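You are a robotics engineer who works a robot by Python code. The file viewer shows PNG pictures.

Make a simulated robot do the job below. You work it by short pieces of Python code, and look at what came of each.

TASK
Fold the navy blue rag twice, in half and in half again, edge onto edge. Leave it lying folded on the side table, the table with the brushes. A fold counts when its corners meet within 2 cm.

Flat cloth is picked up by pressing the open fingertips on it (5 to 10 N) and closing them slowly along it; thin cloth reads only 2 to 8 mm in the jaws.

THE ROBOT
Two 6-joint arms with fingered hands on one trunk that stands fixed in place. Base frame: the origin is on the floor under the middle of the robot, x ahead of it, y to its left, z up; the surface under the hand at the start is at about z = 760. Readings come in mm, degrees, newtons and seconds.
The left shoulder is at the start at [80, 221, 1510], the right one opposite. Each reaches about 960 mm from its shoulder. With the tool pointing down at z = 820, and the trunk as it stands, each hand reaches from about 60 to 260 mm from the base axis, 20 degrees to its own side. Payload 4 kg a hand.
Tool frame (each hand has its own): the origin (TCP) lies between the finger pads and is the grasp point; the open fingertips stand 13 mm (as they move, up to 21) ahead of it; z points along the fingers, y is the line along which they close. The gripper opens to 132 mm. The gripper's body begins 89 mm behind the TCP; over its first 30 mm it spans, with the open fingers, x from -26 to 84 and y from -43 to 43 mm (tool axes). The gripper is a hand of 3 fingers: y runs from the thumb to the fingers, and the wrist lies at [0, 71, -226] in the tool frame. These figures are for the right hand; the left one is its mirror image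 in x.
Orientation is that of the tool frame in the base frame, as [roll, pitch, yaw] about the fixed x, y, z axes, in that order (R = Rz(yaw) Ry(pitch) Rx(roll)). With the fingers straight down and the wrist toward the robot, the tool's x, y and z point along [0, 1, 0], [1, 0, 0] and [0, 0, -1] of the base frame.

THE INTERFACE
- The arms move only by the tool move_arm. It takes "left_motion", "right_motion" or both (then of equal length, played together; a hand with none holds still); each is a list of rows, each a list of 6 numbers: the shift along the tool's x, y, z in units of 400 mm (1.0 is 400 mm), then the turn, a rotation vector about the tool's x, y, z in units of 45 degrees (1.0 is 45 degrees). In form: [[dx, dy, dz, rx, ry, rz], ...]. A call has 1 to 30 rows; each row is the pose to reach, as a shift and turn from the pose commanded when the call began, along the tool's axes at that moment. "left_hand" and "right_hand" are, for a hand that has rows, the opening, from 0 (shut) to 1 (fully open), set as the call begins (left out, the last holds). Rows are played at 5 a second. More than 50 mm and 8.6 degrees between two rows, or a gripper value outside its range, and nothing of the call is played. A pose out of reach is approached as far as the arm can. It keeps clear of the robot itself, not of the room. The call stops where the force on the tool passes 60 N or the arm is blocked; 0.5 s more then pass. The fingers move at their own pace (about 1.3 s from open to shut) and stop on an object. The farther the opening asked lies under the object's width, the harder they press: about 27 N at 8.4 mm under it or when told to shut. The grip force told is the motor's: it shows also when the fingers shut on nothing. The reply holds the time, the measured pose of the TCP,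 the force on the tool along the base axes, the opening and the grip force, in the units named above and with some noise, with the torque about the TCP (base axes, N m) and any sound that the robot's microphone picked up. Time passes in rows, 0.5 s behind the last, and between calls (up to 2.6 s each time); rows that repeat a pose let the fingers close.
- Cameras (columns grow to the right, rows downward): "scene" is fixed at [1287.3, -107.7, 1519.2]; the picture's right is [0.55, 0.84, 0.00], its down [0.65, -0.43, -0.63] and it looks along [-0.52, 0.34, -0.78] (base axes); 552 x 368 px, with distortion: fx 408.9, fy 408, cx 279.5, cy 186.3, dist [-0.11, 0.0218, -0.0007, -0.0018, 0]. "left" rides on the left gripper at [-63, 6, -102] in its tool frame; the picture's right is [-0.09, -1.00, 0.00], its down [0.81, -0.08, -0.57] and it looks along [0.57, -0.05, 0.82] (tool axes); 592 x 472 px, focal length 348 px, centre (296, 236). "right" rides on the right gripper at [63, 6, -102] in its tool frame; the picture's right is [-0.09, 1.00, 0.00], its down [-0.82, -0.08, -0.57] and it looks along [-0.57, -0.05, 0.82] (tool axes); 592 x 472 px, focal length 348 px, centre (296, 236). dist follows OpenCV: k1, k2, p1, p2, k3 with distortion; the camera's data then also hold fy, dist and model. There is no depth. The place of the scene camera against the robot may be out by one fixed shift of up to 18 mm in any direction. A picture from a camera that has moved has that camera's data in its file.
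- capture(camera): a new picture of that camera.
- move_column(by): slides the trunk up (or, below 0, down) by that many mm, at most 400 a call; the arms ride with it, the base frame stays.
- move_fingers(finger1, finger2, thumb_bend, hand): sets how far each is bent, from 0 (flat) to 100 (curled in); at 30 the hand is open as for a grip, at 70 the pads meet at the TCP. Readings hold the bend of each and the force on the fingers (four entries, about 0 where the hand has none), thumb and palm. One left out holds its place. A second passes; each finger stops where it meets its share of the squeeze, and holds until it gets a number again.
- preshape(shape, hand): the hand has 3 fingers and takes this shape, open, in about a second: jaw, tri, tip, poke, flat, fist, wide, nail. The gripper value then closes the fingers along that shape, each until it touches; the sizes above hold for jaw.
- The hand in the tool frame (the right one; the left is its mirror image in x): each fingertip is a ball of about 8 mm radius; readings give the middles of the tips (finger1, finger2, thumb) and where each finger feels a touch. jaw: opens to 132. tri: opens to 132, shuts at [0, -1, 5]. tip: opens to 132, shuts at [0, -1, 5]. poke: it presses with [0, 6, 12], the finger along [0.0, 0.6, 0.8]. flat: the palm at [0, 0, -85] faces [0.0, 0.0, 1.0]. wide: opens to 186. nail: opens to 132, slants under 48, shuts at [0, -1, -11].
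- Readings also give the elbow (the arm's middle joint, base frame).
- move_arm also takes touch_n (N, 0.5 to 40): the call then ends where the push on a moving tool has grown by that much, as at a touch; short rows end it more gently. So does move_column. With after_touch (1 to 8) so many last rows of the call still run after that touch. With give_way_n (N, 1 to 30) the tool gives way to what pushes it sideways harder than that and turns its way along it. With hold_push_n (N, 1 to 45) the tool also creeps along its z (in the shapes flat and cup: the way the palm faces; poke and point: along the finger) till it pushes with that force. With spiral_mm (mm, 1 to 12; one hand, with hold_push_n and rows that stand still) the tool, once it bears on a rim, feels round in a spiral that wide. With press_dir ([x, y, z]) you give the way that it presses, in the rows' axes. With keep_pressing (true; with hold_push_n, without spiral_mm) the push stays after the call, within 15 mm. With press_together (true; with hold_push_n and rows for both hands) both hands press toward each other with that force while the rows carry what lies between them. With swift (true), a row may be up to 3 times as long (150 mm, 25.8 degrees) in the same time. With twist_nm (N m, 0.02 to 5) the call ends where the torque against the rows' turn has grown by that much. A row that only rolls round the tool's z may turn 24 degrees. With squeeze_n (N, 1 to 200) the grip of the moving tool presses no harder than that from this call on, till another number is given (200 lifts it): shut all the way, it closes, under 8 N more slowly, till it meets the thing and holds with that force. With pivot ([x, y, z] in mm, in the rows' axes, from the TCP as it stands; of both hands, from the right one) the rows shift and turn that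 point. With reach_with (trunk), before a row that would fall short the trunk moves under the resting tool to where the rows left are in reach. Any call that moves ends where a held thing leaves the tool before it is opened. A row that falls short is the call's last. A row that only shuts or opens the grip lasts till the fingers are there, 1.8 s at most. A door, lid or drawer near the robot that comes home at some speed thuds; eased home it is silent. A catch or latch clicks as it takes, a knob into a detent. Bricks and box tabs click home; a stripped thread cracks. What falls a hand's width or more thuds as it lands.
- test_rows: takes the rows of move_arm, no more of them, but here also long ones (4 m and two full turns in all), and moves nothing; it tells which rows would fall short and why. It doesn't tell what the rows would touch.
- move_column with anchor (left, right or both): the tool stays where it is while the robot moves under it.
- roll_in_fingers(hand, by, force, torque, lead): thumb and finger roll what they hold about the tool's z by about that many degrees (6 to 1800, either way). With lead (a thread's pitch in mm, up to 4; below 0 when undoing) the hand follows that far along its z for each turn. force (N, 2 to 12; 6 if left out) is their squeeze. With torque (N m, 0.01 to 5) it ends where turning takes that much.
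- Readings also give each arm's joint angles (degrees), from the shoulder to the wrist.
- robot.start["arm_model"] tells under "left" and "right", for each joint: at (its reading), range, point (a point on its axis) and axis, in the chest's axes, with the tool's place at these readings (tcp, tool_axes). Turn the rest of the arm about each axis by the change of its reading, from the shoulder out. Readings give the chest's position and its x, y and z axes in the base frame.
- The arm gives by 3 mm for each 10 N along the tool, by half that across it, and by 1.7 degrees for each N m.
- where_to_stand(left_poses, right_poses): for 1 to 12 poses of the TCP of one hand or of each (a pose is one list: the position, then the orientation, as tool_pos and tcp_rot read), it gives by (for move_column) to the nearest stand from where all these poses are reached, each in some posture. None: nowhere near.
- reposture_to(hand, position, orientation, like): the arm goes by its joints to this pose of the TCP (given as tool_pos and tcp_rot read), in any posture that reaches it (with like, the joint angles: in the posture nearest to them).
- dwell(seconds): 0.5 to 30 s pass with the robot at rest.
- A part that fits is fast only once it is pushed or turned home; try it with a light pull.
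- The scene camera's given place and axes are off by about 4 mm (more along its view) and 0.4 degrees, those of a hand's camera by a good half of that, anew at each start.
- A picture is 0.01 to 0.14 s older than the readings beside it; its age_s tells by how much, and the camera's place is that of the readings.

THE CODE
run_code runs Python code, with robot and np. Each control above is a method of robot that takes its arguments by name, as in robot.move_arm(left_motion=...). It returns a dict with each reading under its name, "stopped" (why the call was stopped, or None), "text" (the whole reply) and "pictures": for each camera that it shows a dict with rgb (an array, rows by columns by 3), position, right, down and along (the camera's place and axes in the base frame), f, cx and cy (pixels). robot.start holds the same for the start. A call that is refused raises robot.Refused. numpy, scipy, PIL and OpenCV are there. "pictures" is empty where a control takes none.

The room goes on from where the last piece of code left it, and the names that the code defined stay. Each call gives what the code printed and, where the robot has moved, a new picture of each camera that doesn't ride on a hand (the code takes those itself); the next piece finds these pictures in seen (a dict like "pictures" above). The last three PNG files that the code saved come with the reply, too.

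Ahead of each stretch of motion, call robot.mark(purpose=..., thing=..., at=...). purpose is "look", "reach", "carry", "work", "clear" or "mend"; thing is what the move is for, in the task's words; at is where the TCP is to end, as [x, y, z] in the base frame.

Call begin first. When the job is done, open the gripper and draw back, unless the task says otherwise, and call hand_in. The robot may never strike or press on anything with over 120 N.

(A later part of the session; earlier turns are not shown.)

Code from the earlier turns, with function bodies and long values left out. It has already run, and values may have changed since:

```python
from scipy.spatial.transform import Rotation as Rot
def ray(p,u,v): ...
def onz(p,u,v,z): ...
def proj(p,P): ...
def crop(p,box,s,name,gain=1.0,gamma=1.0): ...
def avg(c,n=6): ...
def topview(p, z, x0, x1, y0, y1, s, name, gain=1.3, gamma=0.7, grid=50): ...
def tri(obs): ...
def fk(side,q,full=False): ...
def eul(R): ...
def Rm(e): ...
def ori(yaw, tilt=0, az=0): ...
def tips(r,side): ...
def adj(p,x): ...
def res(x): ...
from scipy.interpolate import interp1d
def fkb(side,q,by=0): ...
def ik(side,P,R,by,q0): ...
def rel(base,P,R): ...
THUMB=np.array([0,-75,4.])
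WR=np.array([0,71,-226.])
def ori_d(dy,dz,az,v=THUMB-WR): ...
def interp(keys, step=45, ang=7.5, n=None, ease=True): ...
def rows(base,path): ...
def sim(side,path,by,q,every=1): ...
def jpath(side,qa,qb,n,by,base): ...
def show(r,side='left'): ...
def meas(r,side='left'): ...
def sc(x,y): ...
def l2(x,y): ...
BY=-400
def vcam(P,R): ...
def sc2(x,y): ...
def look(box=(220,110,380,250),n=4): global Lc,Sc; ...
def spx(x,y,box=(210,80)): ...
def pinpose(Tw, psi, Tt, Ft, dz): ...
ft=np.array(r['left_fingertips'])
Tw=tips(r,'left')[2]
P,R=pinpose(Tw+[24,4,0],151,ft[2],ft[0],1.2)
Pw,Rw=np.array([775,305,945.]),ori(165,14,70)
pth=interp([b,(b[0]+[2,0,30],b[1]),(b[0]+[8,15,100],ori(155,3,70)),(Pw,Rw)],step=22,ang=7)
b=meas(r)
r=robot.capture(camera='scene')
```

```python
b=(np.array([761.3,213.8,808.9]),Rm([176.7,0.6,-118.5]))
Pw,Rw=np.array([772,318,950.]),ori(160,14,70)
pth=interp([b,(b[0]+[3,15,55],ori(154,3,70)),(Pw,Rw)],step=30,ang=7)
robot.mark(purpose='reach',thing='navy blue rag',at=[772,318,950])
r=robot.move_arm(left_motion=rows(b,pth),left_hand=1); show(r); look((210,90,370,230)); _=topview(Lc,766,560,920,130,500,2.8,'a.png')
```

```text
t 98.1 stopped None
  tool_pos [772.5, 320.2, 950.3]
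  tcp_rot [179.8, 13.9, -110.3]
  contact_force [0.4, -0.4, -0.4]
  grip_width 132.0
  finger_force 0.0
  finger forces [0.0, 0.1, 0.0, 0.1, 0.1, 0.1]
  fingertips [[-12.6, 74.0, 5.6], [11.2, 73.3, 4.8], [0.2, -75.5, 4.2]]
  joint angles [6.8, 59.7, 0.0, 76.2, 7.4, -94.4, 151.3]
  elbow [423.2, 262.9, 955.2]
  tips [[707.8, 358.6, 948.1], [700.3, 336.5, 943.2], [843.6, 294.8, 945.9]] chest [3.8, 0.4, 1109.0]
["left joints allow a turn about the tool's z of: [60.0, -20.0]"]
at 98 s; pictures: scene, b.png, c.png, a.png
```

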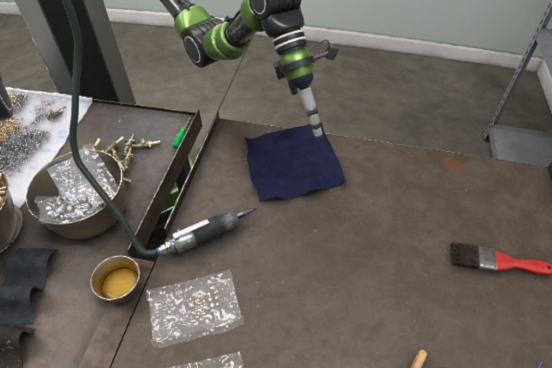

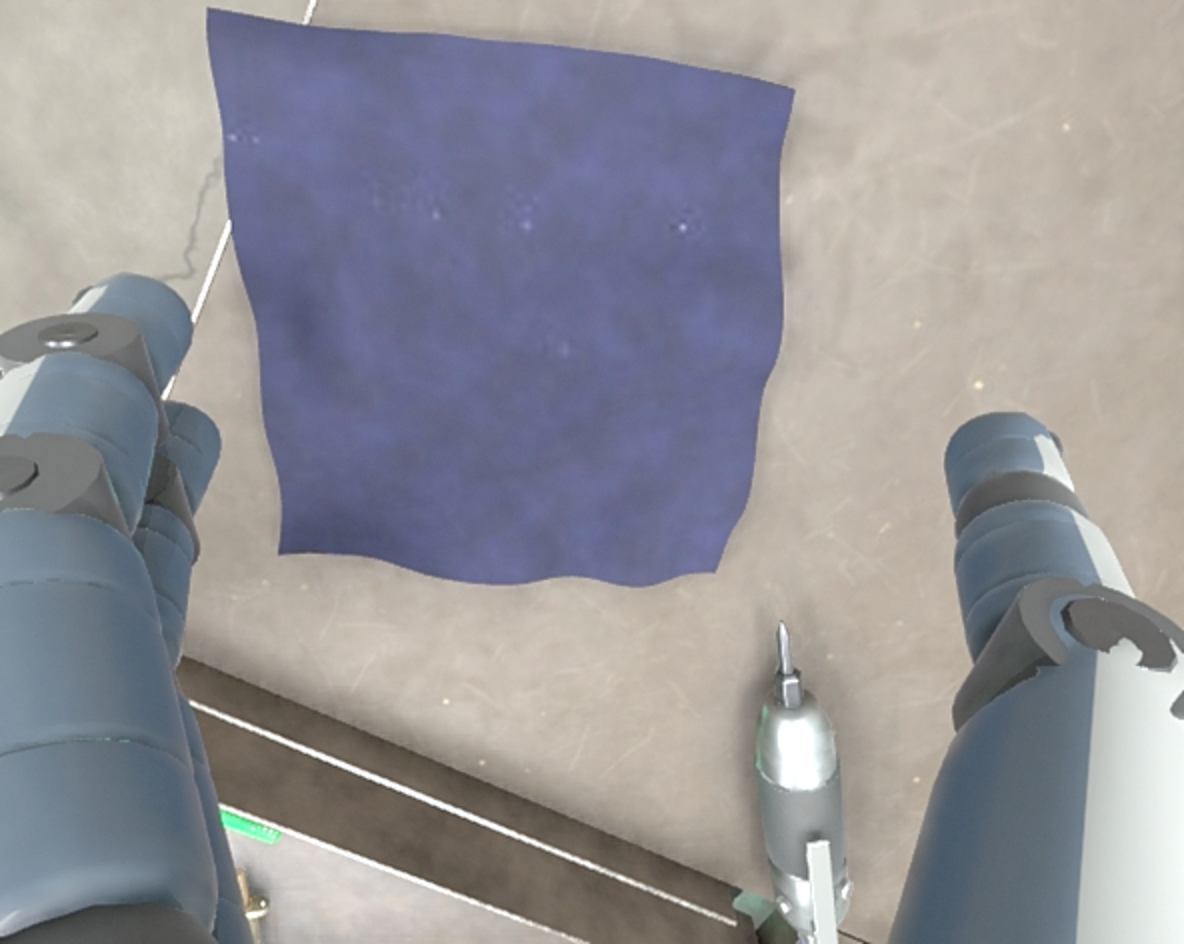

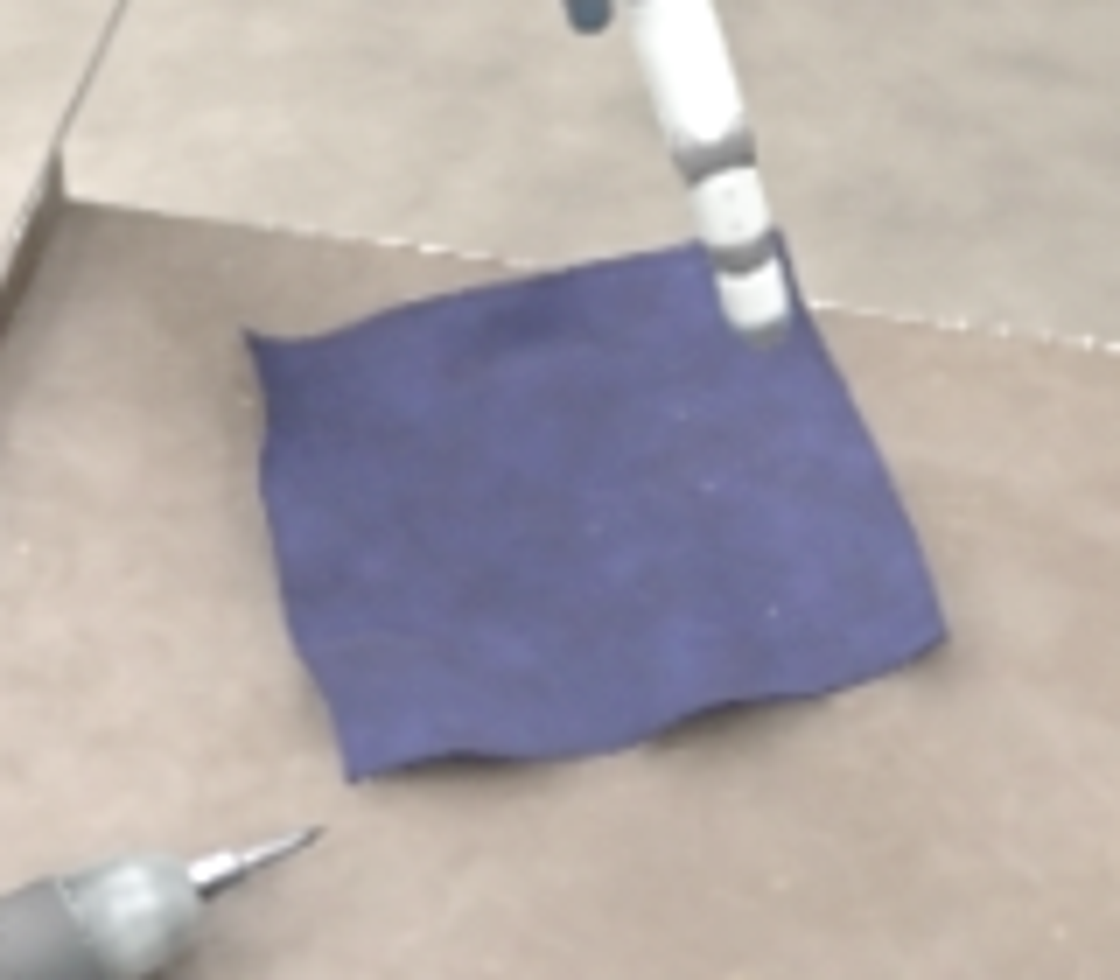

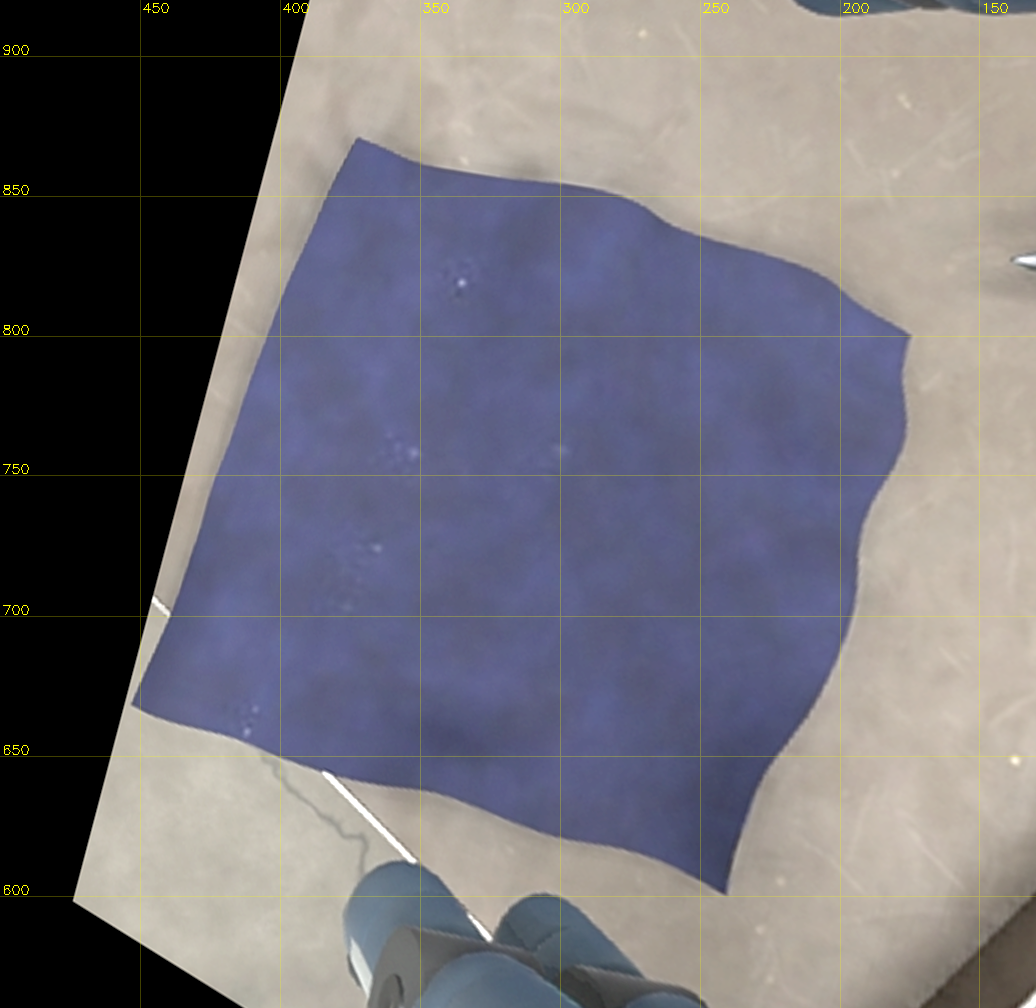

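```python
b=meas(r)
G=np.array([800,258,776.]); RG=ori(161)
pth=interp([b,(G+[-5,8,60],ori(161,2,70)),(G+[0,0,14],RG)],step=32)
robot.mark(purpose='reach',thing='navy blue rag',at=[800,258,776])
r=robot.move_arm(left_motion=rows(b,pth),left_hand=33/132)
b=meas(r); e=(G-b[0])*[1,1,0]
r=robot.move_arm(left_motion=rows(b,[(b[0]+e*min(1,k/8)-[0,0,k],b[1]) for k in (4,8,11,14,16,18,20)]),touch_n=5); show(r)
La=avg('left',2); crop(La,(0,0,592,472),2,'a.png',1.25,0.62)
b=meas(r); n=b[1][:,1]*[1,1,0]
robot.mark(purpose='work',thing='navy blue rag',at=[float(a) for a in (b[0]+16*n).round()])
r=robot.move_arm(left_motion=rows(b,[(b[0]+k*n,b[1]) for k in (3,6,9,12,14,16,16,16)]),left_hand=0,hold_push_n=7,squeeze_n=7); show(r); look((210,90,370,230))
```

```text
t 102.3 stopped stopped in row 7 (left hand): the force on the tool changed by as much as was asked; the commanded pose now lies on the row's line, as far along as the tool got
  tool_pos [800.9, 258.5, 776.2]
  tcp_rot [-179.9, -0.1, -109.0]
  contact_force [0.8, -0.2, 2.2]
  grip_width 33.3
  finger_force 0.0
  finger forces [0.0, 0.1, 0.0, 0.0, 0.0, 0.0]
  fingertips [[-12.2, 25.1, 5.5], [12.1, 24.5, 5.3], [-0.3, -24.8, 4.5]]
  joint angles [5.3, 52.5, 0.0, 59.5, 16.0, -74.9, 156.7]
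  elbow [397.8, 250.8, 910.7]
  tips [[781.1, 278.2, 770.6], [773.8, 255.0, 770.9], [824.5, 250.7, 771.7]] chest [3.8, 0.1, 1108.9]
["left joints allow a turn about the tool's z of: [60.0, -10.0]", "stopped in row 7 (left hand): the force on the tool changed by as much as was asked; the commanded pose now lies on the row's line, as far along as the tool got"]
t 104.6 stopped None
  tool_pos [784.7, 263.0, 776.1]
  tcp_rot [-179.8, 0.1, -108.8]
  contact_force [-2.5, 0.9, 8.0]
  grip_width 0.0
  finger_force 6.3
  finger forces [0.1, 0.0, 0.0, 0.0, 0.0, 0.0]
  fingertips [[-12.1, 3.3, 6.2], [12.0, 2.9, 5.8], [0.6, -14.5, 4.6]]
  joint angles [5.9, 49.5, 0.0, 65.1, 16.3, -77.4, 156.9]
  elbow [385.5, 251.0, 896.1]
  tips [[785.5, 275.5, 769.9], [778.1, 252.6, 770.3], [798.3, 257.8, 771.5]] chest [2.4, -0.0, 1110.8]
["left joints allow a turn about the tool's z of: [70.0, -10.0]"]
at 105 s; pictures: scene, a.png, b.png, c.png
```

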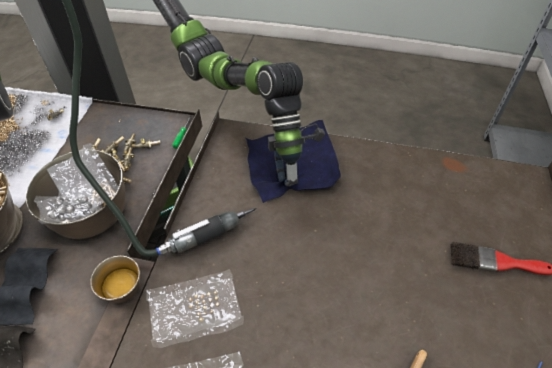

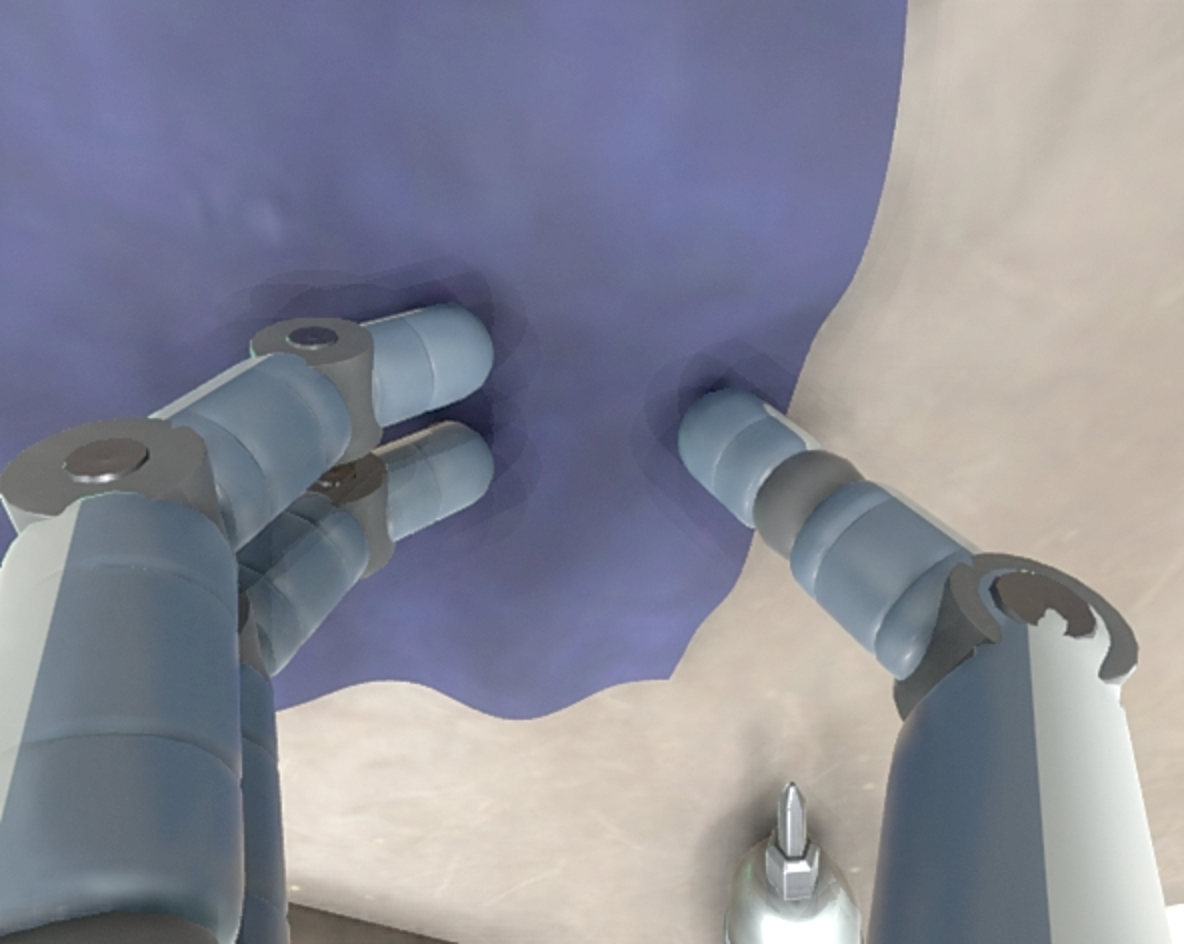

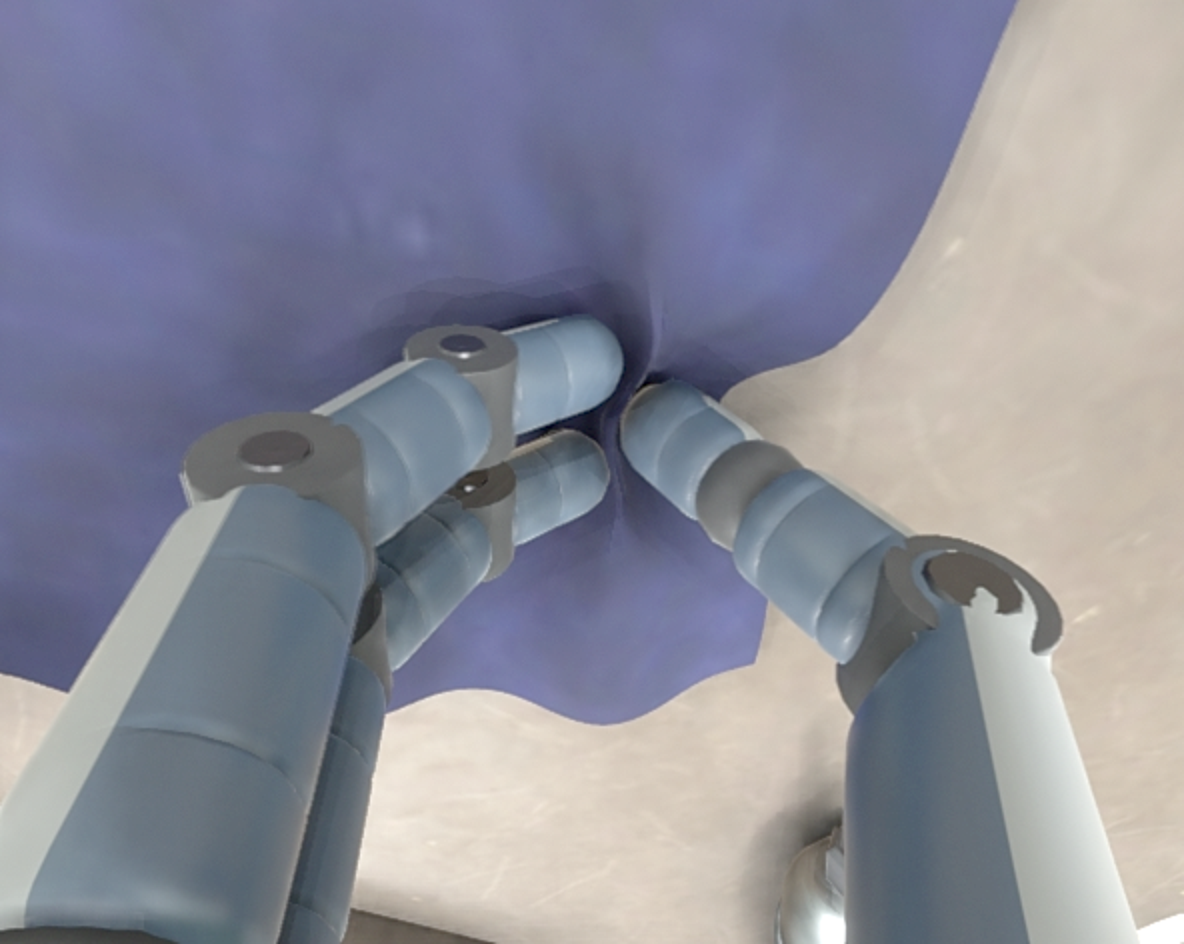

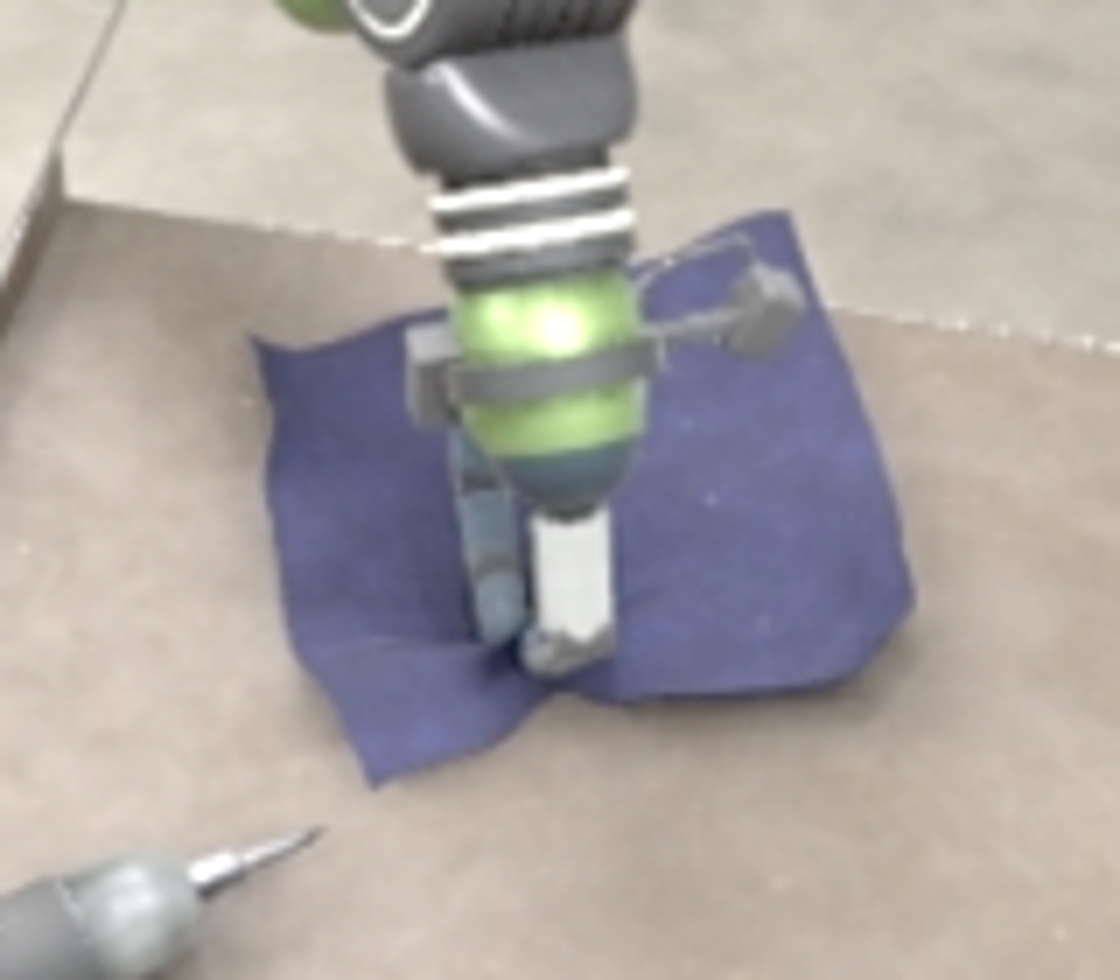

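```python
b=meas(r)
pth=[(b[0]+[0,0,1],b[1])]+interp([b,(np.array([788,270,825.]),ori(164,12,-16)),(np.array([802,282,895.]),ori(169,52,-11)),(np.array([820,294,945.]),ori(172,88,-8))],step=20,ang=4)
q=sim('left',pth,BY,r['left_joint angles'],4); print(len(pth))
t=robot.test_rows(left_motion=rows(b,pth))['text']; print(t)
if t.startswith('every'):
    robot.mark(purpose='work',thing='navy blue rag',at=[820,294,945])
    r=robot.move_arm(left_motion=rows(b,pth),left_hand=0,squeeze_n=25); show(r); look((220,90,380,230))
```

```text
0 [785. 263. 777.] [  6.  50.   0.  63.  16. -77. 157.] err 0.0 elbow [390. 252. 900.] wrist [ 717.  286. 1002.]
4 [788. 270. 823.] [  8.  46.   0.  77.  19. -75. 159.] err 0.0 elbow [373. 260. 878.] wrist [ 679.  301. 1030.]
8 [792. 275. 855.] [  9.  40.   0.  88.  24. -66. 159.] err 0.0 elbow [346. 265. 848.] wrist [ 635.  313. 1027.]
12 [797. 279. 878.] [ 11.  34.   0.  95.  29. -53. 157.] err 0.0 elbow [316. 266. 821.] wrist [ 602.  321. 1004.]
16 [803. 283. 899.] [ 12.  29.   0.  97.  39. -38. 149.] err 0.0 elbow [290. 264. 801.] wrist [582. 325. 972.]
20 [810. 288. 921.] [ 12.  26.   0.  96.  64. -23. 125.] err 0.0 elbow [272. 262. 789.] wrist [577. 327. 934.]
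24 [818. 293. 940.] [ 12.  25.   0.  89. 123. -20.  67.] err 0.0 elbow [268. 260. 786.] wrist [588. 326. 893.]
26 [820. 294. 945.] [ 12.  25.   0.  87. 138. -23.  52.] err 0.0 elbow [270. 260. 788.] wrist [594. 326. 882.]
27
every row is in reach
left fingertips at the last pose, as now bent (base frame): [[826.0, 305.0, 938.0], [823.0, 281.0, 939.0], [824.0, 293.0, 954.0]]
t 111.2 stopped None
  tool_pos [820.1, 294.6, 941.4]
  tcp_rot [-91.8, -0.1, -98.1]
  contact_force [0.4, -0.2, -0.3]
  grip_width 0.0
  finger_force 25.0
  finger forces [0.0, 0.1, 0.0, 0.0, 0.0, 0.0]
  fingertips [[-12.3, 1.1, 2.7], [11.9, 0.1, 3.8], [0.3, -11.2, 3.1]]
  joint angles [11.7, 24.7, 0.0, 87.5, 137.9, -23.4, 52.3]
  elbow [268.2, 258.6, 785.8]
  tips [[824.5, 306.4, 940.2], [822.2, 282.3, 941.2], [823.5, 293.8, 952.5]] chest [4.1, 0.3, 1109.9]
["left joints allow a turn about the tool's z of: [310.0, -10.0]"]
at 112 s; pictures: scene, b.png, c.png
```

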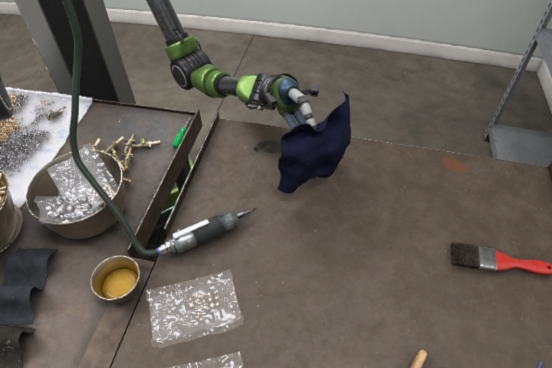

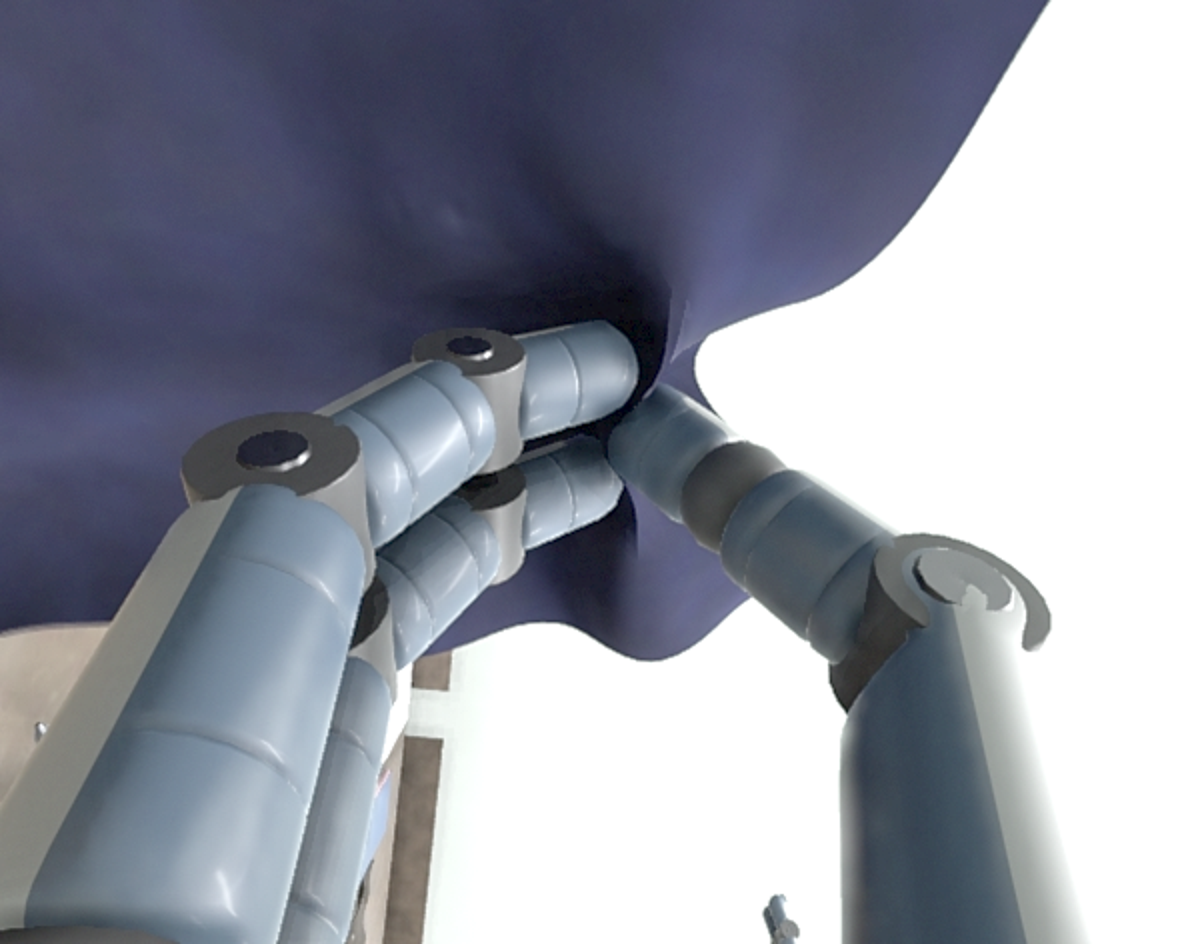

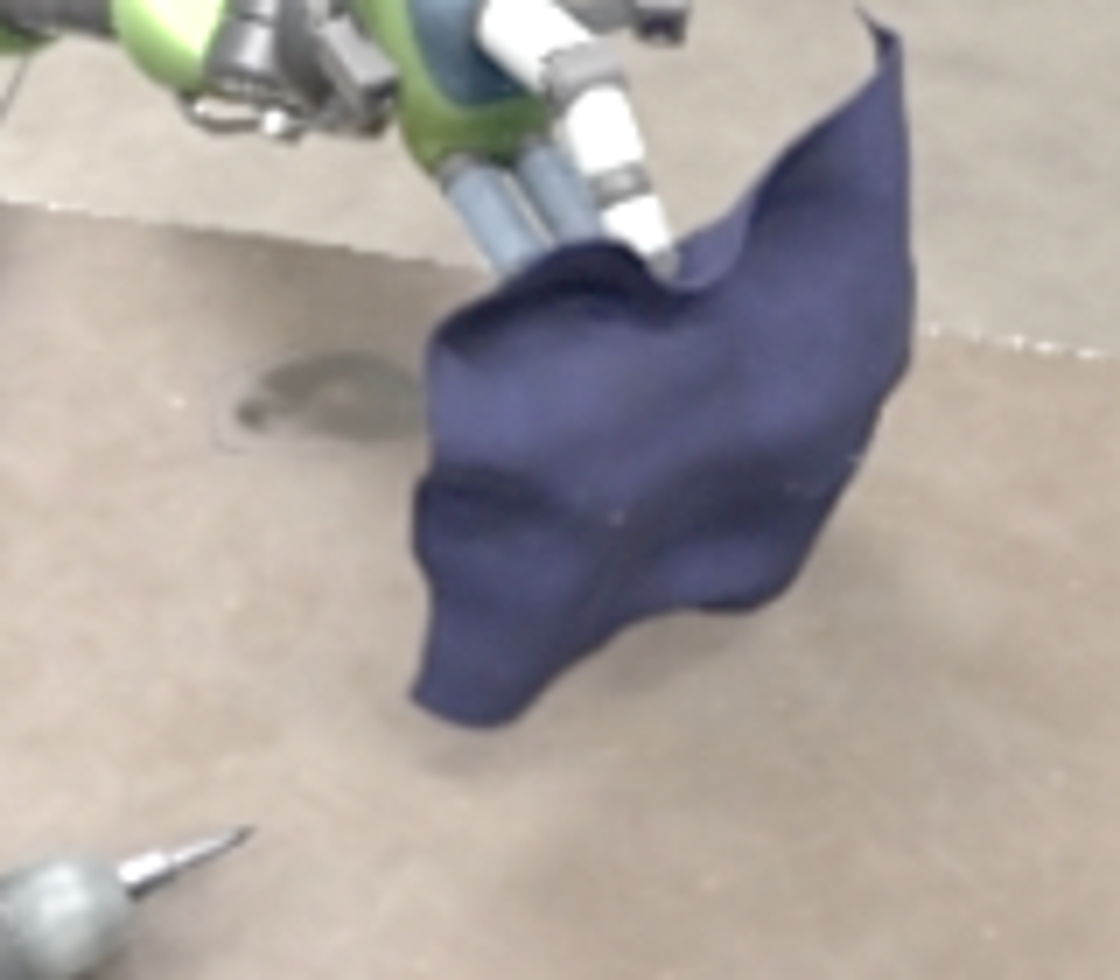

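```python
b=meas(r)
pth=interp([b,(np.array([803,294,917.]),ori(172,88,-8)),(np.array([755,294,900.]),ori(172,86,-8)),(np.array([703,294,882.]),ori(172,78,-8)),(np.array([676,294,848.]),ori(172,62,-8))],step=12,ang=3.5)
q=sim('left',pth,BY,r['left_joint angles'],4); print(len(pth))
t=robot.test_rows(left_motion=rows(b,pth))['text']; print(t)
if t.startswith('every'):
    robot.mark(purpose='work',thing='navy blue rag',at=[676,294,848])
    r=robot.move_arm(left_motion=rows(b,pth)); show(r); look((210,80,370,220))
```

```text
0 [818. 294. 938.] [ 12.  25.   0.  86. 139. -24.  51.] err 0.0 elbow [267. 259. 786.] wrist [593. 326. 874.]
4 [790. 294. 911.] [ 12.  20.   0.  90. 139. -25.  51.] err 0.0 elbow [237. 255. 770.] wrist [564. 326. 850.]
8 [746. 294. 897.] [ 14.  13.   0. 100. 128. -23.  62.] err 0.0 elbow [196. 249. 753.] wrist [517. 326. 848.]
12 [704. 294. 883.] [ 15.   7.   0. 109. 101. -21.  90.] err 0.0 elbow [159. 242. 742.] wrist [471. 327. 860.]
16 [680. 294. 857.] [ 16.   5.   0. 116.  60. -27. 130.] err 0.0 elbow [148. 240. 740.] wrist [448. 327. 886.]
18 [676. 294. 848.] [ 16.   5.   0. 117.  53. -30. 137.] err 0.0 elbow [149. 241. 740.] wrist [446. 326. 892.]
19
every row is in reach
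left fingertips at the last pose, as now bent (base frame): [[679.0, 305.0, 846.0], [677.0, 281.0, 846.0], [683.0, 292.0, 857.0]]
t 116.6 stopped None
  tool_pos [675.9, 293.7, 850.2]
  tcp_rot [-118.3, 0.1, -98.3]
  contact_force [-0.5, -0.2, -0.4]
  grip_width 0.0
  finger_force 25.0
  finger forces [0.1, 0.0, 0.0, 0.0, 0.0, 0.0]
  fingertips [[-12.3, 1.1, 2.7], [11.9, 0.1, 3.8], [0.3, -11.2, 3.1]]
  joint angles [16.2, 5.0, 0.0, 118.2, 51.8, -30.8, 137.6]
  elbow [148.3, 238.9, 737.9]
  tips [[679.5, 305.6, 848.0], [677.4, 281.5, 848.3], [683.8, 292.2, 858.6]] chest [4.9, -0.4, 1109.5]
["left joints allow a turn about the tool's z of: [140.0, -10.0]"]
at 117 s; pictures: scene, b.png, c.png
```

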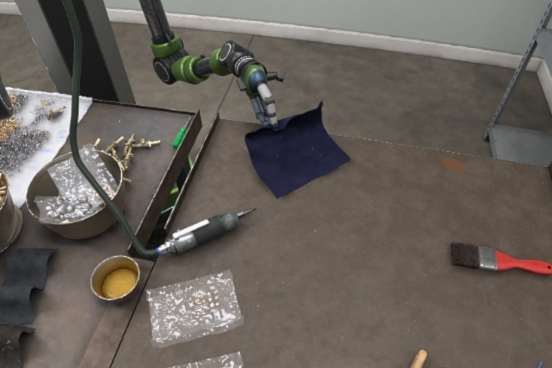

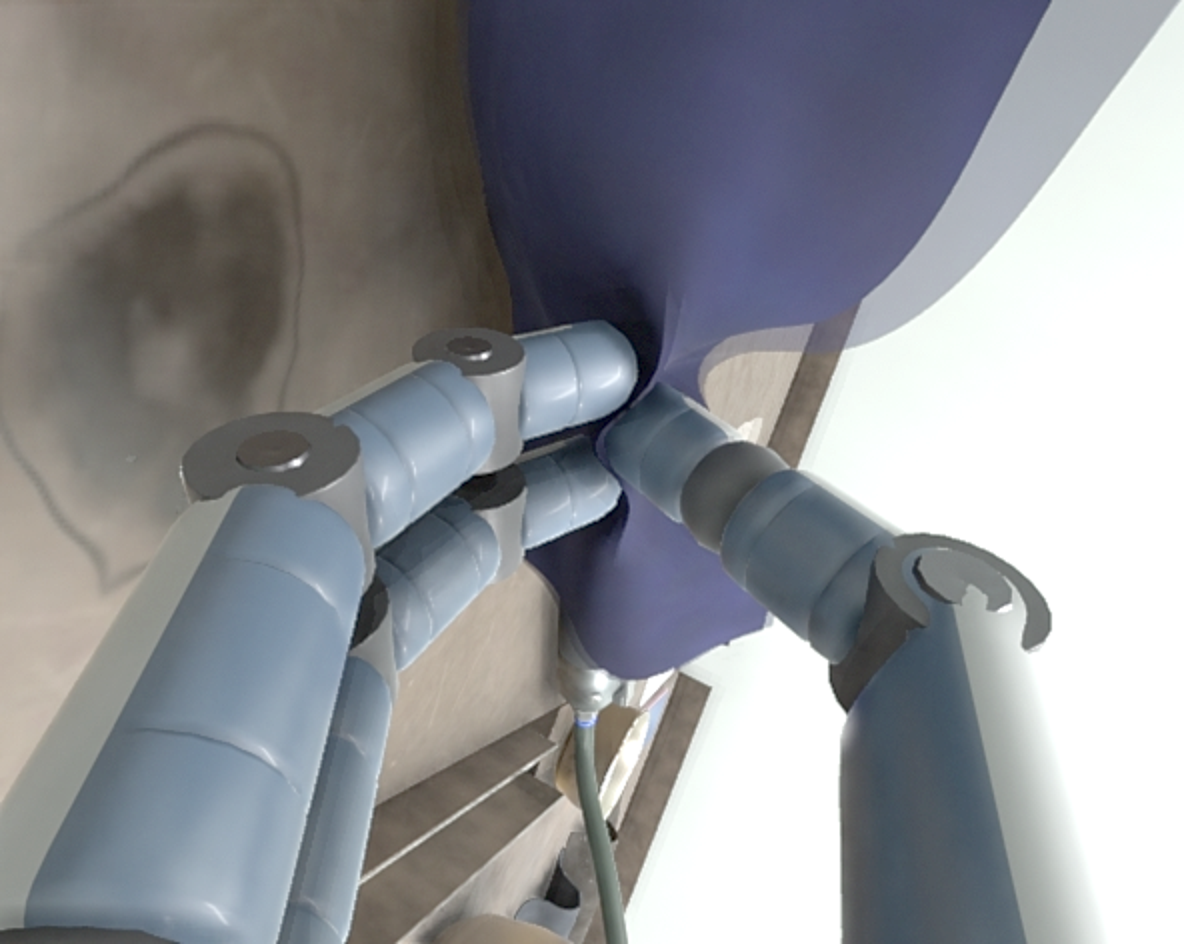

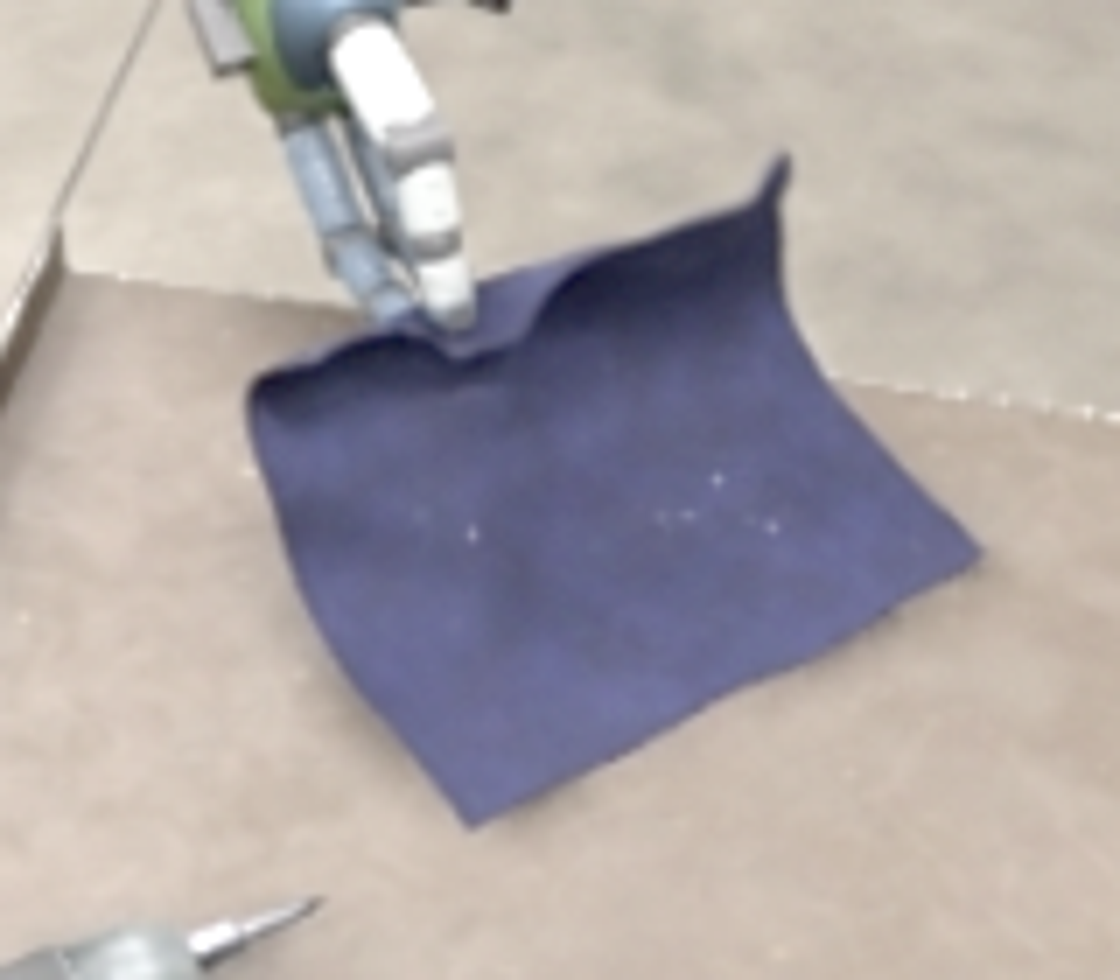

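```python
Cb=onz(Sc,*spx(472,828),763); Bb=onz(Sc,*spx(985,552),763); print(Cb.round(),Bb.round(),np.degrees(np.arctan2(*(Bb-Cb)[1::-1])))
b=meas(r)
pth=interp([b,(np.array([706,292,834.]),ori(174,33,-6)),(np.array([752,291,806.]),ori(175.5,3,-5))],step=10,ang=4.5)
q=sim('left',pth,BY,r['left_joint angles'],5)
t=robot.test_rows(left_motion=rows(b,pth))['text']; print(t)
if t.startswith('every'):
    robot.mark(purpose='work',thing='navy blue rag',at=[752,291,806])
    r=robot.move_arm(left_motion=rows(b,pth)); show(r); look((210,80,370,220))
```

```text
[817. 216. 763.] [813. 439. 763.] 91.0935870610395
0 [677. 294. 850.] [ 16.   6.   0. 118.  49. -32. 140.] err 0.0 elbow [155. 242. 742.] wrist [448. 326. 900.]
5 [697. 292. 839.] [ 13.  18.   0. 114.  24. -54. 162.] err 0.0 elbow [225. 254. 764.] wrist [498. 316. 964.]
10 [724. 291. 823.] [ 10.  32.   0. 100.  13. -73. 169.] err 0.0 elbow [305. 259. 811.] wrist [ 581.  305. 1011.]
15 [752. 291. 806.] [  7.  45.   0.  79.   8. -81. 170.] err 0.0 elbow [367. 258. 869.] wrist [ 670.  297. 1028.]
every row is in reach
left fingertips at the last pose, as now bent (base frame): [[751.0, 303.0, 801.0], [751.0, 279.0, 800.0], [762.0, 290.0, 802.0]]
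t 121.3 stopped None
  tool_pos [752.4, 290.7, 803.8]
  tcp_rot [-176.8, -0.2, -94.5]
  contact_force [1.2, -0.9, 0.6]
  grip_width 0.0
  finger_force 25.2
  finger forces [0.0, 0.1, 0.1, 0.1, 0.0, 0.0]
  fingertips [[-11.7, 0.8, 4.2], [11.3, 1.8, 5.1], [0.3, -11.2, 3.1]]
  joint angles [7.5, 43.8, 0.0, 80.8, 8.5, -81.9, 170.2]
  elbow [367.3, 254.6, 867.1]
  tips [[752.8, 302.4, 799.5], [750.0, 279.5, 798.6], [763.7, 289.5, 801.3]] chest [4.5, 0.6, 1111.1]
["left joints allow a turn about the tool's z of: [90.0, 0.0]"]
at 121 s; pictures: scene, b.png, c.png
```

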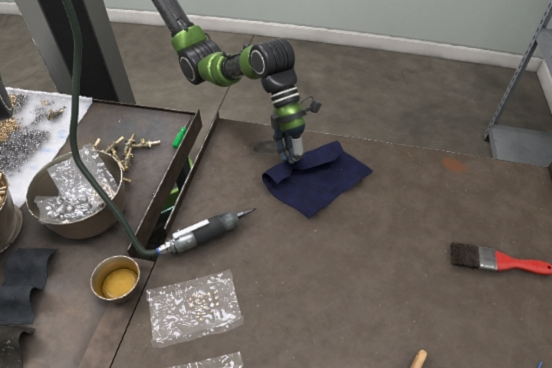

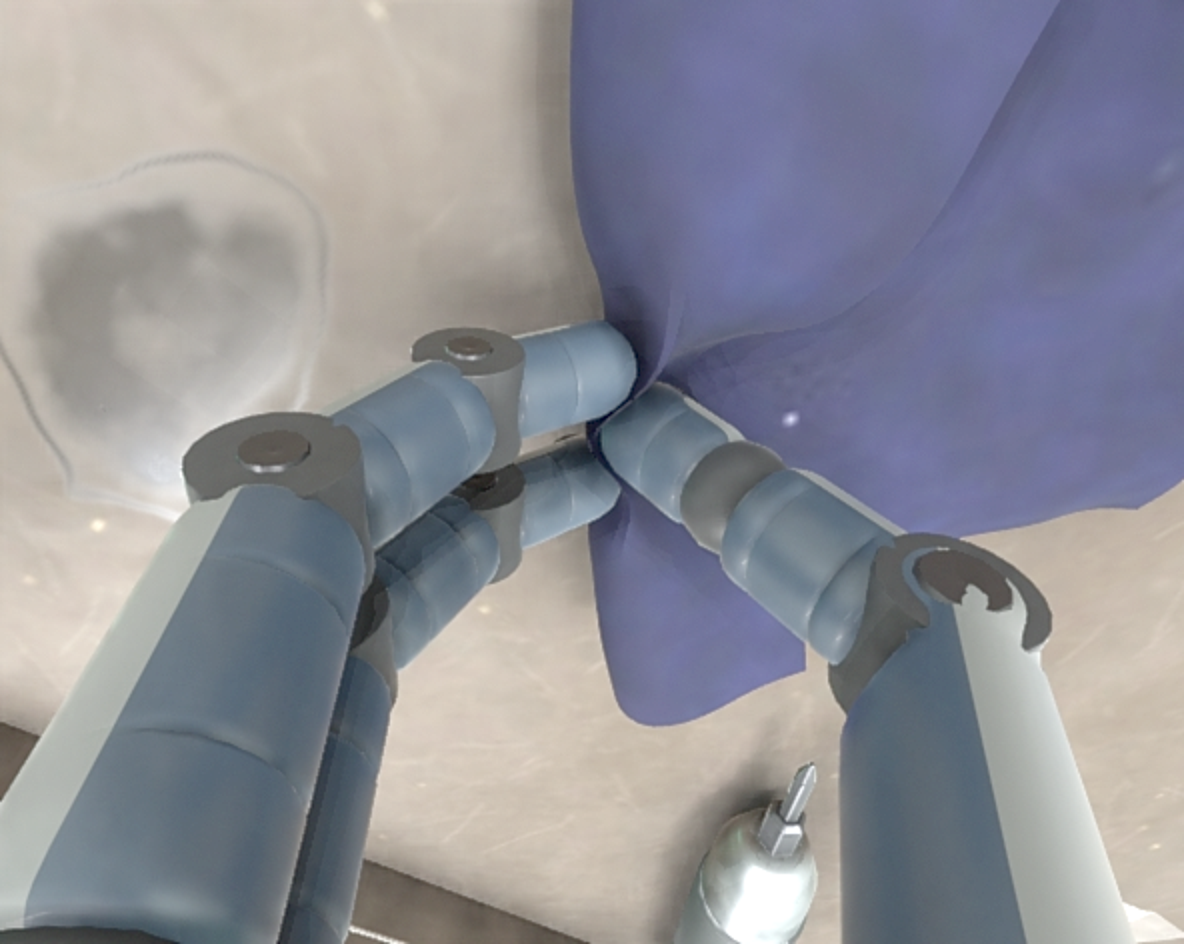

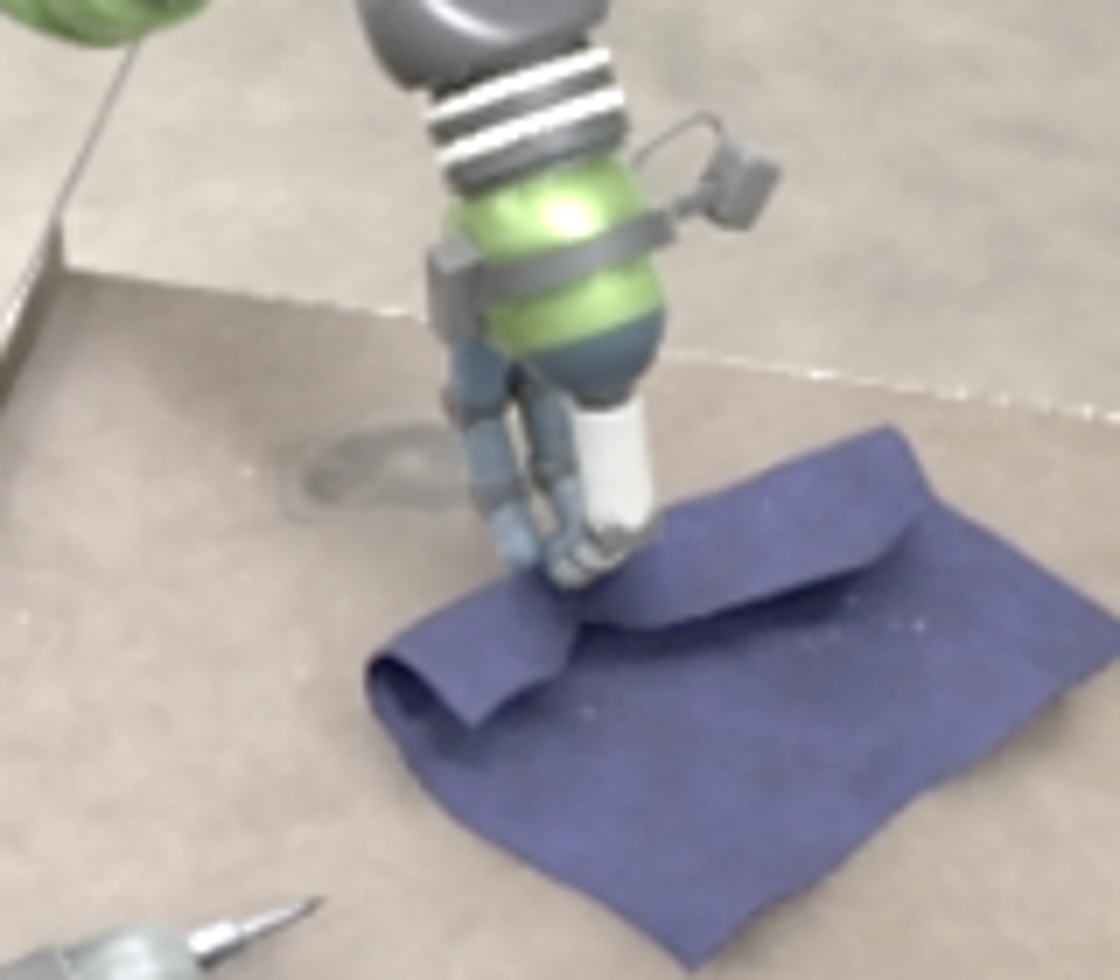

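```python
print('C',onz(Sc,*spx(690,970),763).round())
HOSE=np.array([(803,-92,784),(744,-109,816),(703,-118,855),(662,-128,888),(624,-132,927),(591,-118,975),(578,-102,1003),(570,-75,1070),(570,-50,1130),(590,-40,1220),(590,-40,1900.)])
HD=interp1d(np.arange(len(HOSE)),HOSE,axis=0)(np.linspace(0,len(HOSE)-1,300))
def body(side,q):
    P,R,pts=fkb(side,q,BY); sx=1 if side=='right' else -1
    L=[(pts[1]+(pts[3]-pts[1])*s,60) for s in np.linspace(0.2,1,6)]+[(pts[3]+(pts[5]-pts[3])*s,55) for s in np.linspace(0,1,8)]
    L+=[(P+R@v,rad) for v,rad in [([0,30,-170],45),([0,0,-110],45),([63*sx,6,-102],25),([0,-75,4],10),([0,74,5],25),([0,-55,-40],12),([0,55,-40],25)]]
    return np.array([l[0] for l in L]),np.array([l[1] for l in L])
def hoseclear(q):
    c,rad=body('right',q); d=np.linalg.norm(c[:,None]-HD[None],axis=2).min(1)-rad-8; return round(d.min()),int(d.argmin())
def ori_dr(dy,dz,az,v=THUMB-WR):
    d=np.array([-np.sqrt(1-dy*dy-dz*dz),dy,dz]); h=v-(v@d)*d; h/=np.linalg.norm(h)
    T=np.c_[h,np.cross(-d,h),-d]
    return Rot.from_euler('z',az,degrees=True).as_matrix()@T.T
RP=ori_dr(-0.3,0.68,44)
for T in ([762,197,772],[752,190,830],[675,218,772]):
    qp,e=ik('right',np.array(T)-RP@THUMB,RP,BY,[-30,55,0,50,-10,-50,-80]); pts=fkb('right',qp,BY)[2]
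    print(T,qp.round(),round(e,1),pts[3].round(),pts[5].round(),hoseclear(qp))
Q0=np.array([6.2,70.7,0,65.9,0.3,-109.9,-1.2])
Q1=np.array([4,76,0,126,0,-48,-75.]); Q2=np.array([-38,76,0,126,0,-48,-75.]); Q3=np.array([-38,62,0,84,-8,-66,-80.])
for a,b_ in [(Q0,Q1),(Q1,Q2),(Q2,Q3)]:
    for s in np.linspace(0,1,5):
        q=a+(b_-a)*s; P,R,pts=fkb('right',q,BY); print(q.round(),P.round(),pts[3].round(),hoseclear(q))
    print()
for q7 in (-75,-120,-160,90,150):
    q=Q1.copy(); q[6]=q7; P,R,_=fkb('right',q,BY); pos=P+R@[63,6,-102]; al=R@[-0.57,-0.05,0.82]
    print(q7,pos.round(),al.round(2),[round(np.degrees(np.arccos((h-pos)@al/np.linalg.norm(h-pos)))) for h in np.array([[590,-40,1400],[590,-40,1700],[590,-40,2200],[400,0,1600]])])
```

```text
C [903. 243. 763.]
[762, 197, 772] [-28.  45.   0.  68.  19. -73.  81.] 0.0 [338. -85. 872.] [629.  69. 972.] (81, 11)
[752, 190, 830] [-28.  47.   0.  75.  19. -81.  84.] 0.0 [344. -82. 881.] [ 619.   62. 1030.] (61, 11)
[675, 218, 772] [-34.  35.   0.  86.  15. -79.  89.] 0.0 [284. -84. 825.] [542.  90. 972.] (125, 12)
[   6.   71.    0.   66.    0. -110.   -1.] [ 883. -305. 1090.] [ 444. -260. 1022.] (131, 8)
[  6.  72.   0.  81.   0. -94. -20.] [ 867. -267. 1277.] [ 446. -257. 1031.] (138, 5)
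[  5.  73.   0.  96.   0. -79. -38.] [ 770. -226. 1441.] [ 448. -254. 1039.] (135, 5)
[  5.  75.   0. 111.   0. -63. -57.] [ 617. -187. 1550.] [ 450. -250. 1048.] (63, 18)
[  4.  76.   0. 126.   0. -48. -75.] [ 439. -158. 1594.] [ 451. -247. 1056.] (131, 5)

[  4.  76.   0. 126.   0. -48. -75.] [ 439. -158. 1594.] [ 451. -247. 1056.] (131, 5)
[ -6.  76.   0. 126.   0. -48. -75.] [ 422.  -94. 1594.] [ 450. -179. 1056.] (87, 5)
[-17.  76.   0. 126.   0. -48. -75.] [ 393.  -33. 1594.] [ 436. -112. 1056.] (71, 5)
[-28.  76.   0. 126.   0. -48. -75.] [ 353.   21. 1594.] [ 410.  -49. 1056.] (95, 5)
[-38.  76.   0. 126.   0. -48. -75.] [ 305.   67. 1594.] [ 373.    9. 1056.] (146, 5)

[-38.  76.   0. 126.   0. -48. -75.] [ 305.   67. 1594.] [ 373.    9. 1056.] (146, 5)
[-38.  72.   0. 116.  -2. -52. -76.] [ 422.  152. 1549.] [ 370.    6. 1034.] (146, 15)
[-38.  69.   0. 105.  -4. -57. -78.] [ 527.  226. 1464.] [ 366.    3. 1011.] (120, 14)
[-38.  66.   0.  94.  -6. -62. -79.] [ 612.  284. 1345.] [360.  -1. 989.] (109, 13)
[-38.  62.   0.  84.  -8. -66. -80.] [ 670.  319. 1202.] [354.  -6. 968.] (106, 10)

-75 [ 469. -203. 1487.] [-0.3   0.35  0.89] [105, 44, 28, 38]
-120 [ 480. -255. 1480.] [0.11 0.7  0.7 ] [65, 13, 28, 30]
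-160 [ 459. -297. 1488.] [0.57 0.66 0.48] [48, 14, 40, 48]
90 [ 360. -270. 1538.] [ 0.77 -0.54  0.34] [89, 73, 68, 110]
150 [ 408. -314. 1513.] [0.94 0.18 0.28] [57, 43, 57, 77]
at 121 s; pictures: none, as the robot has not moved
```

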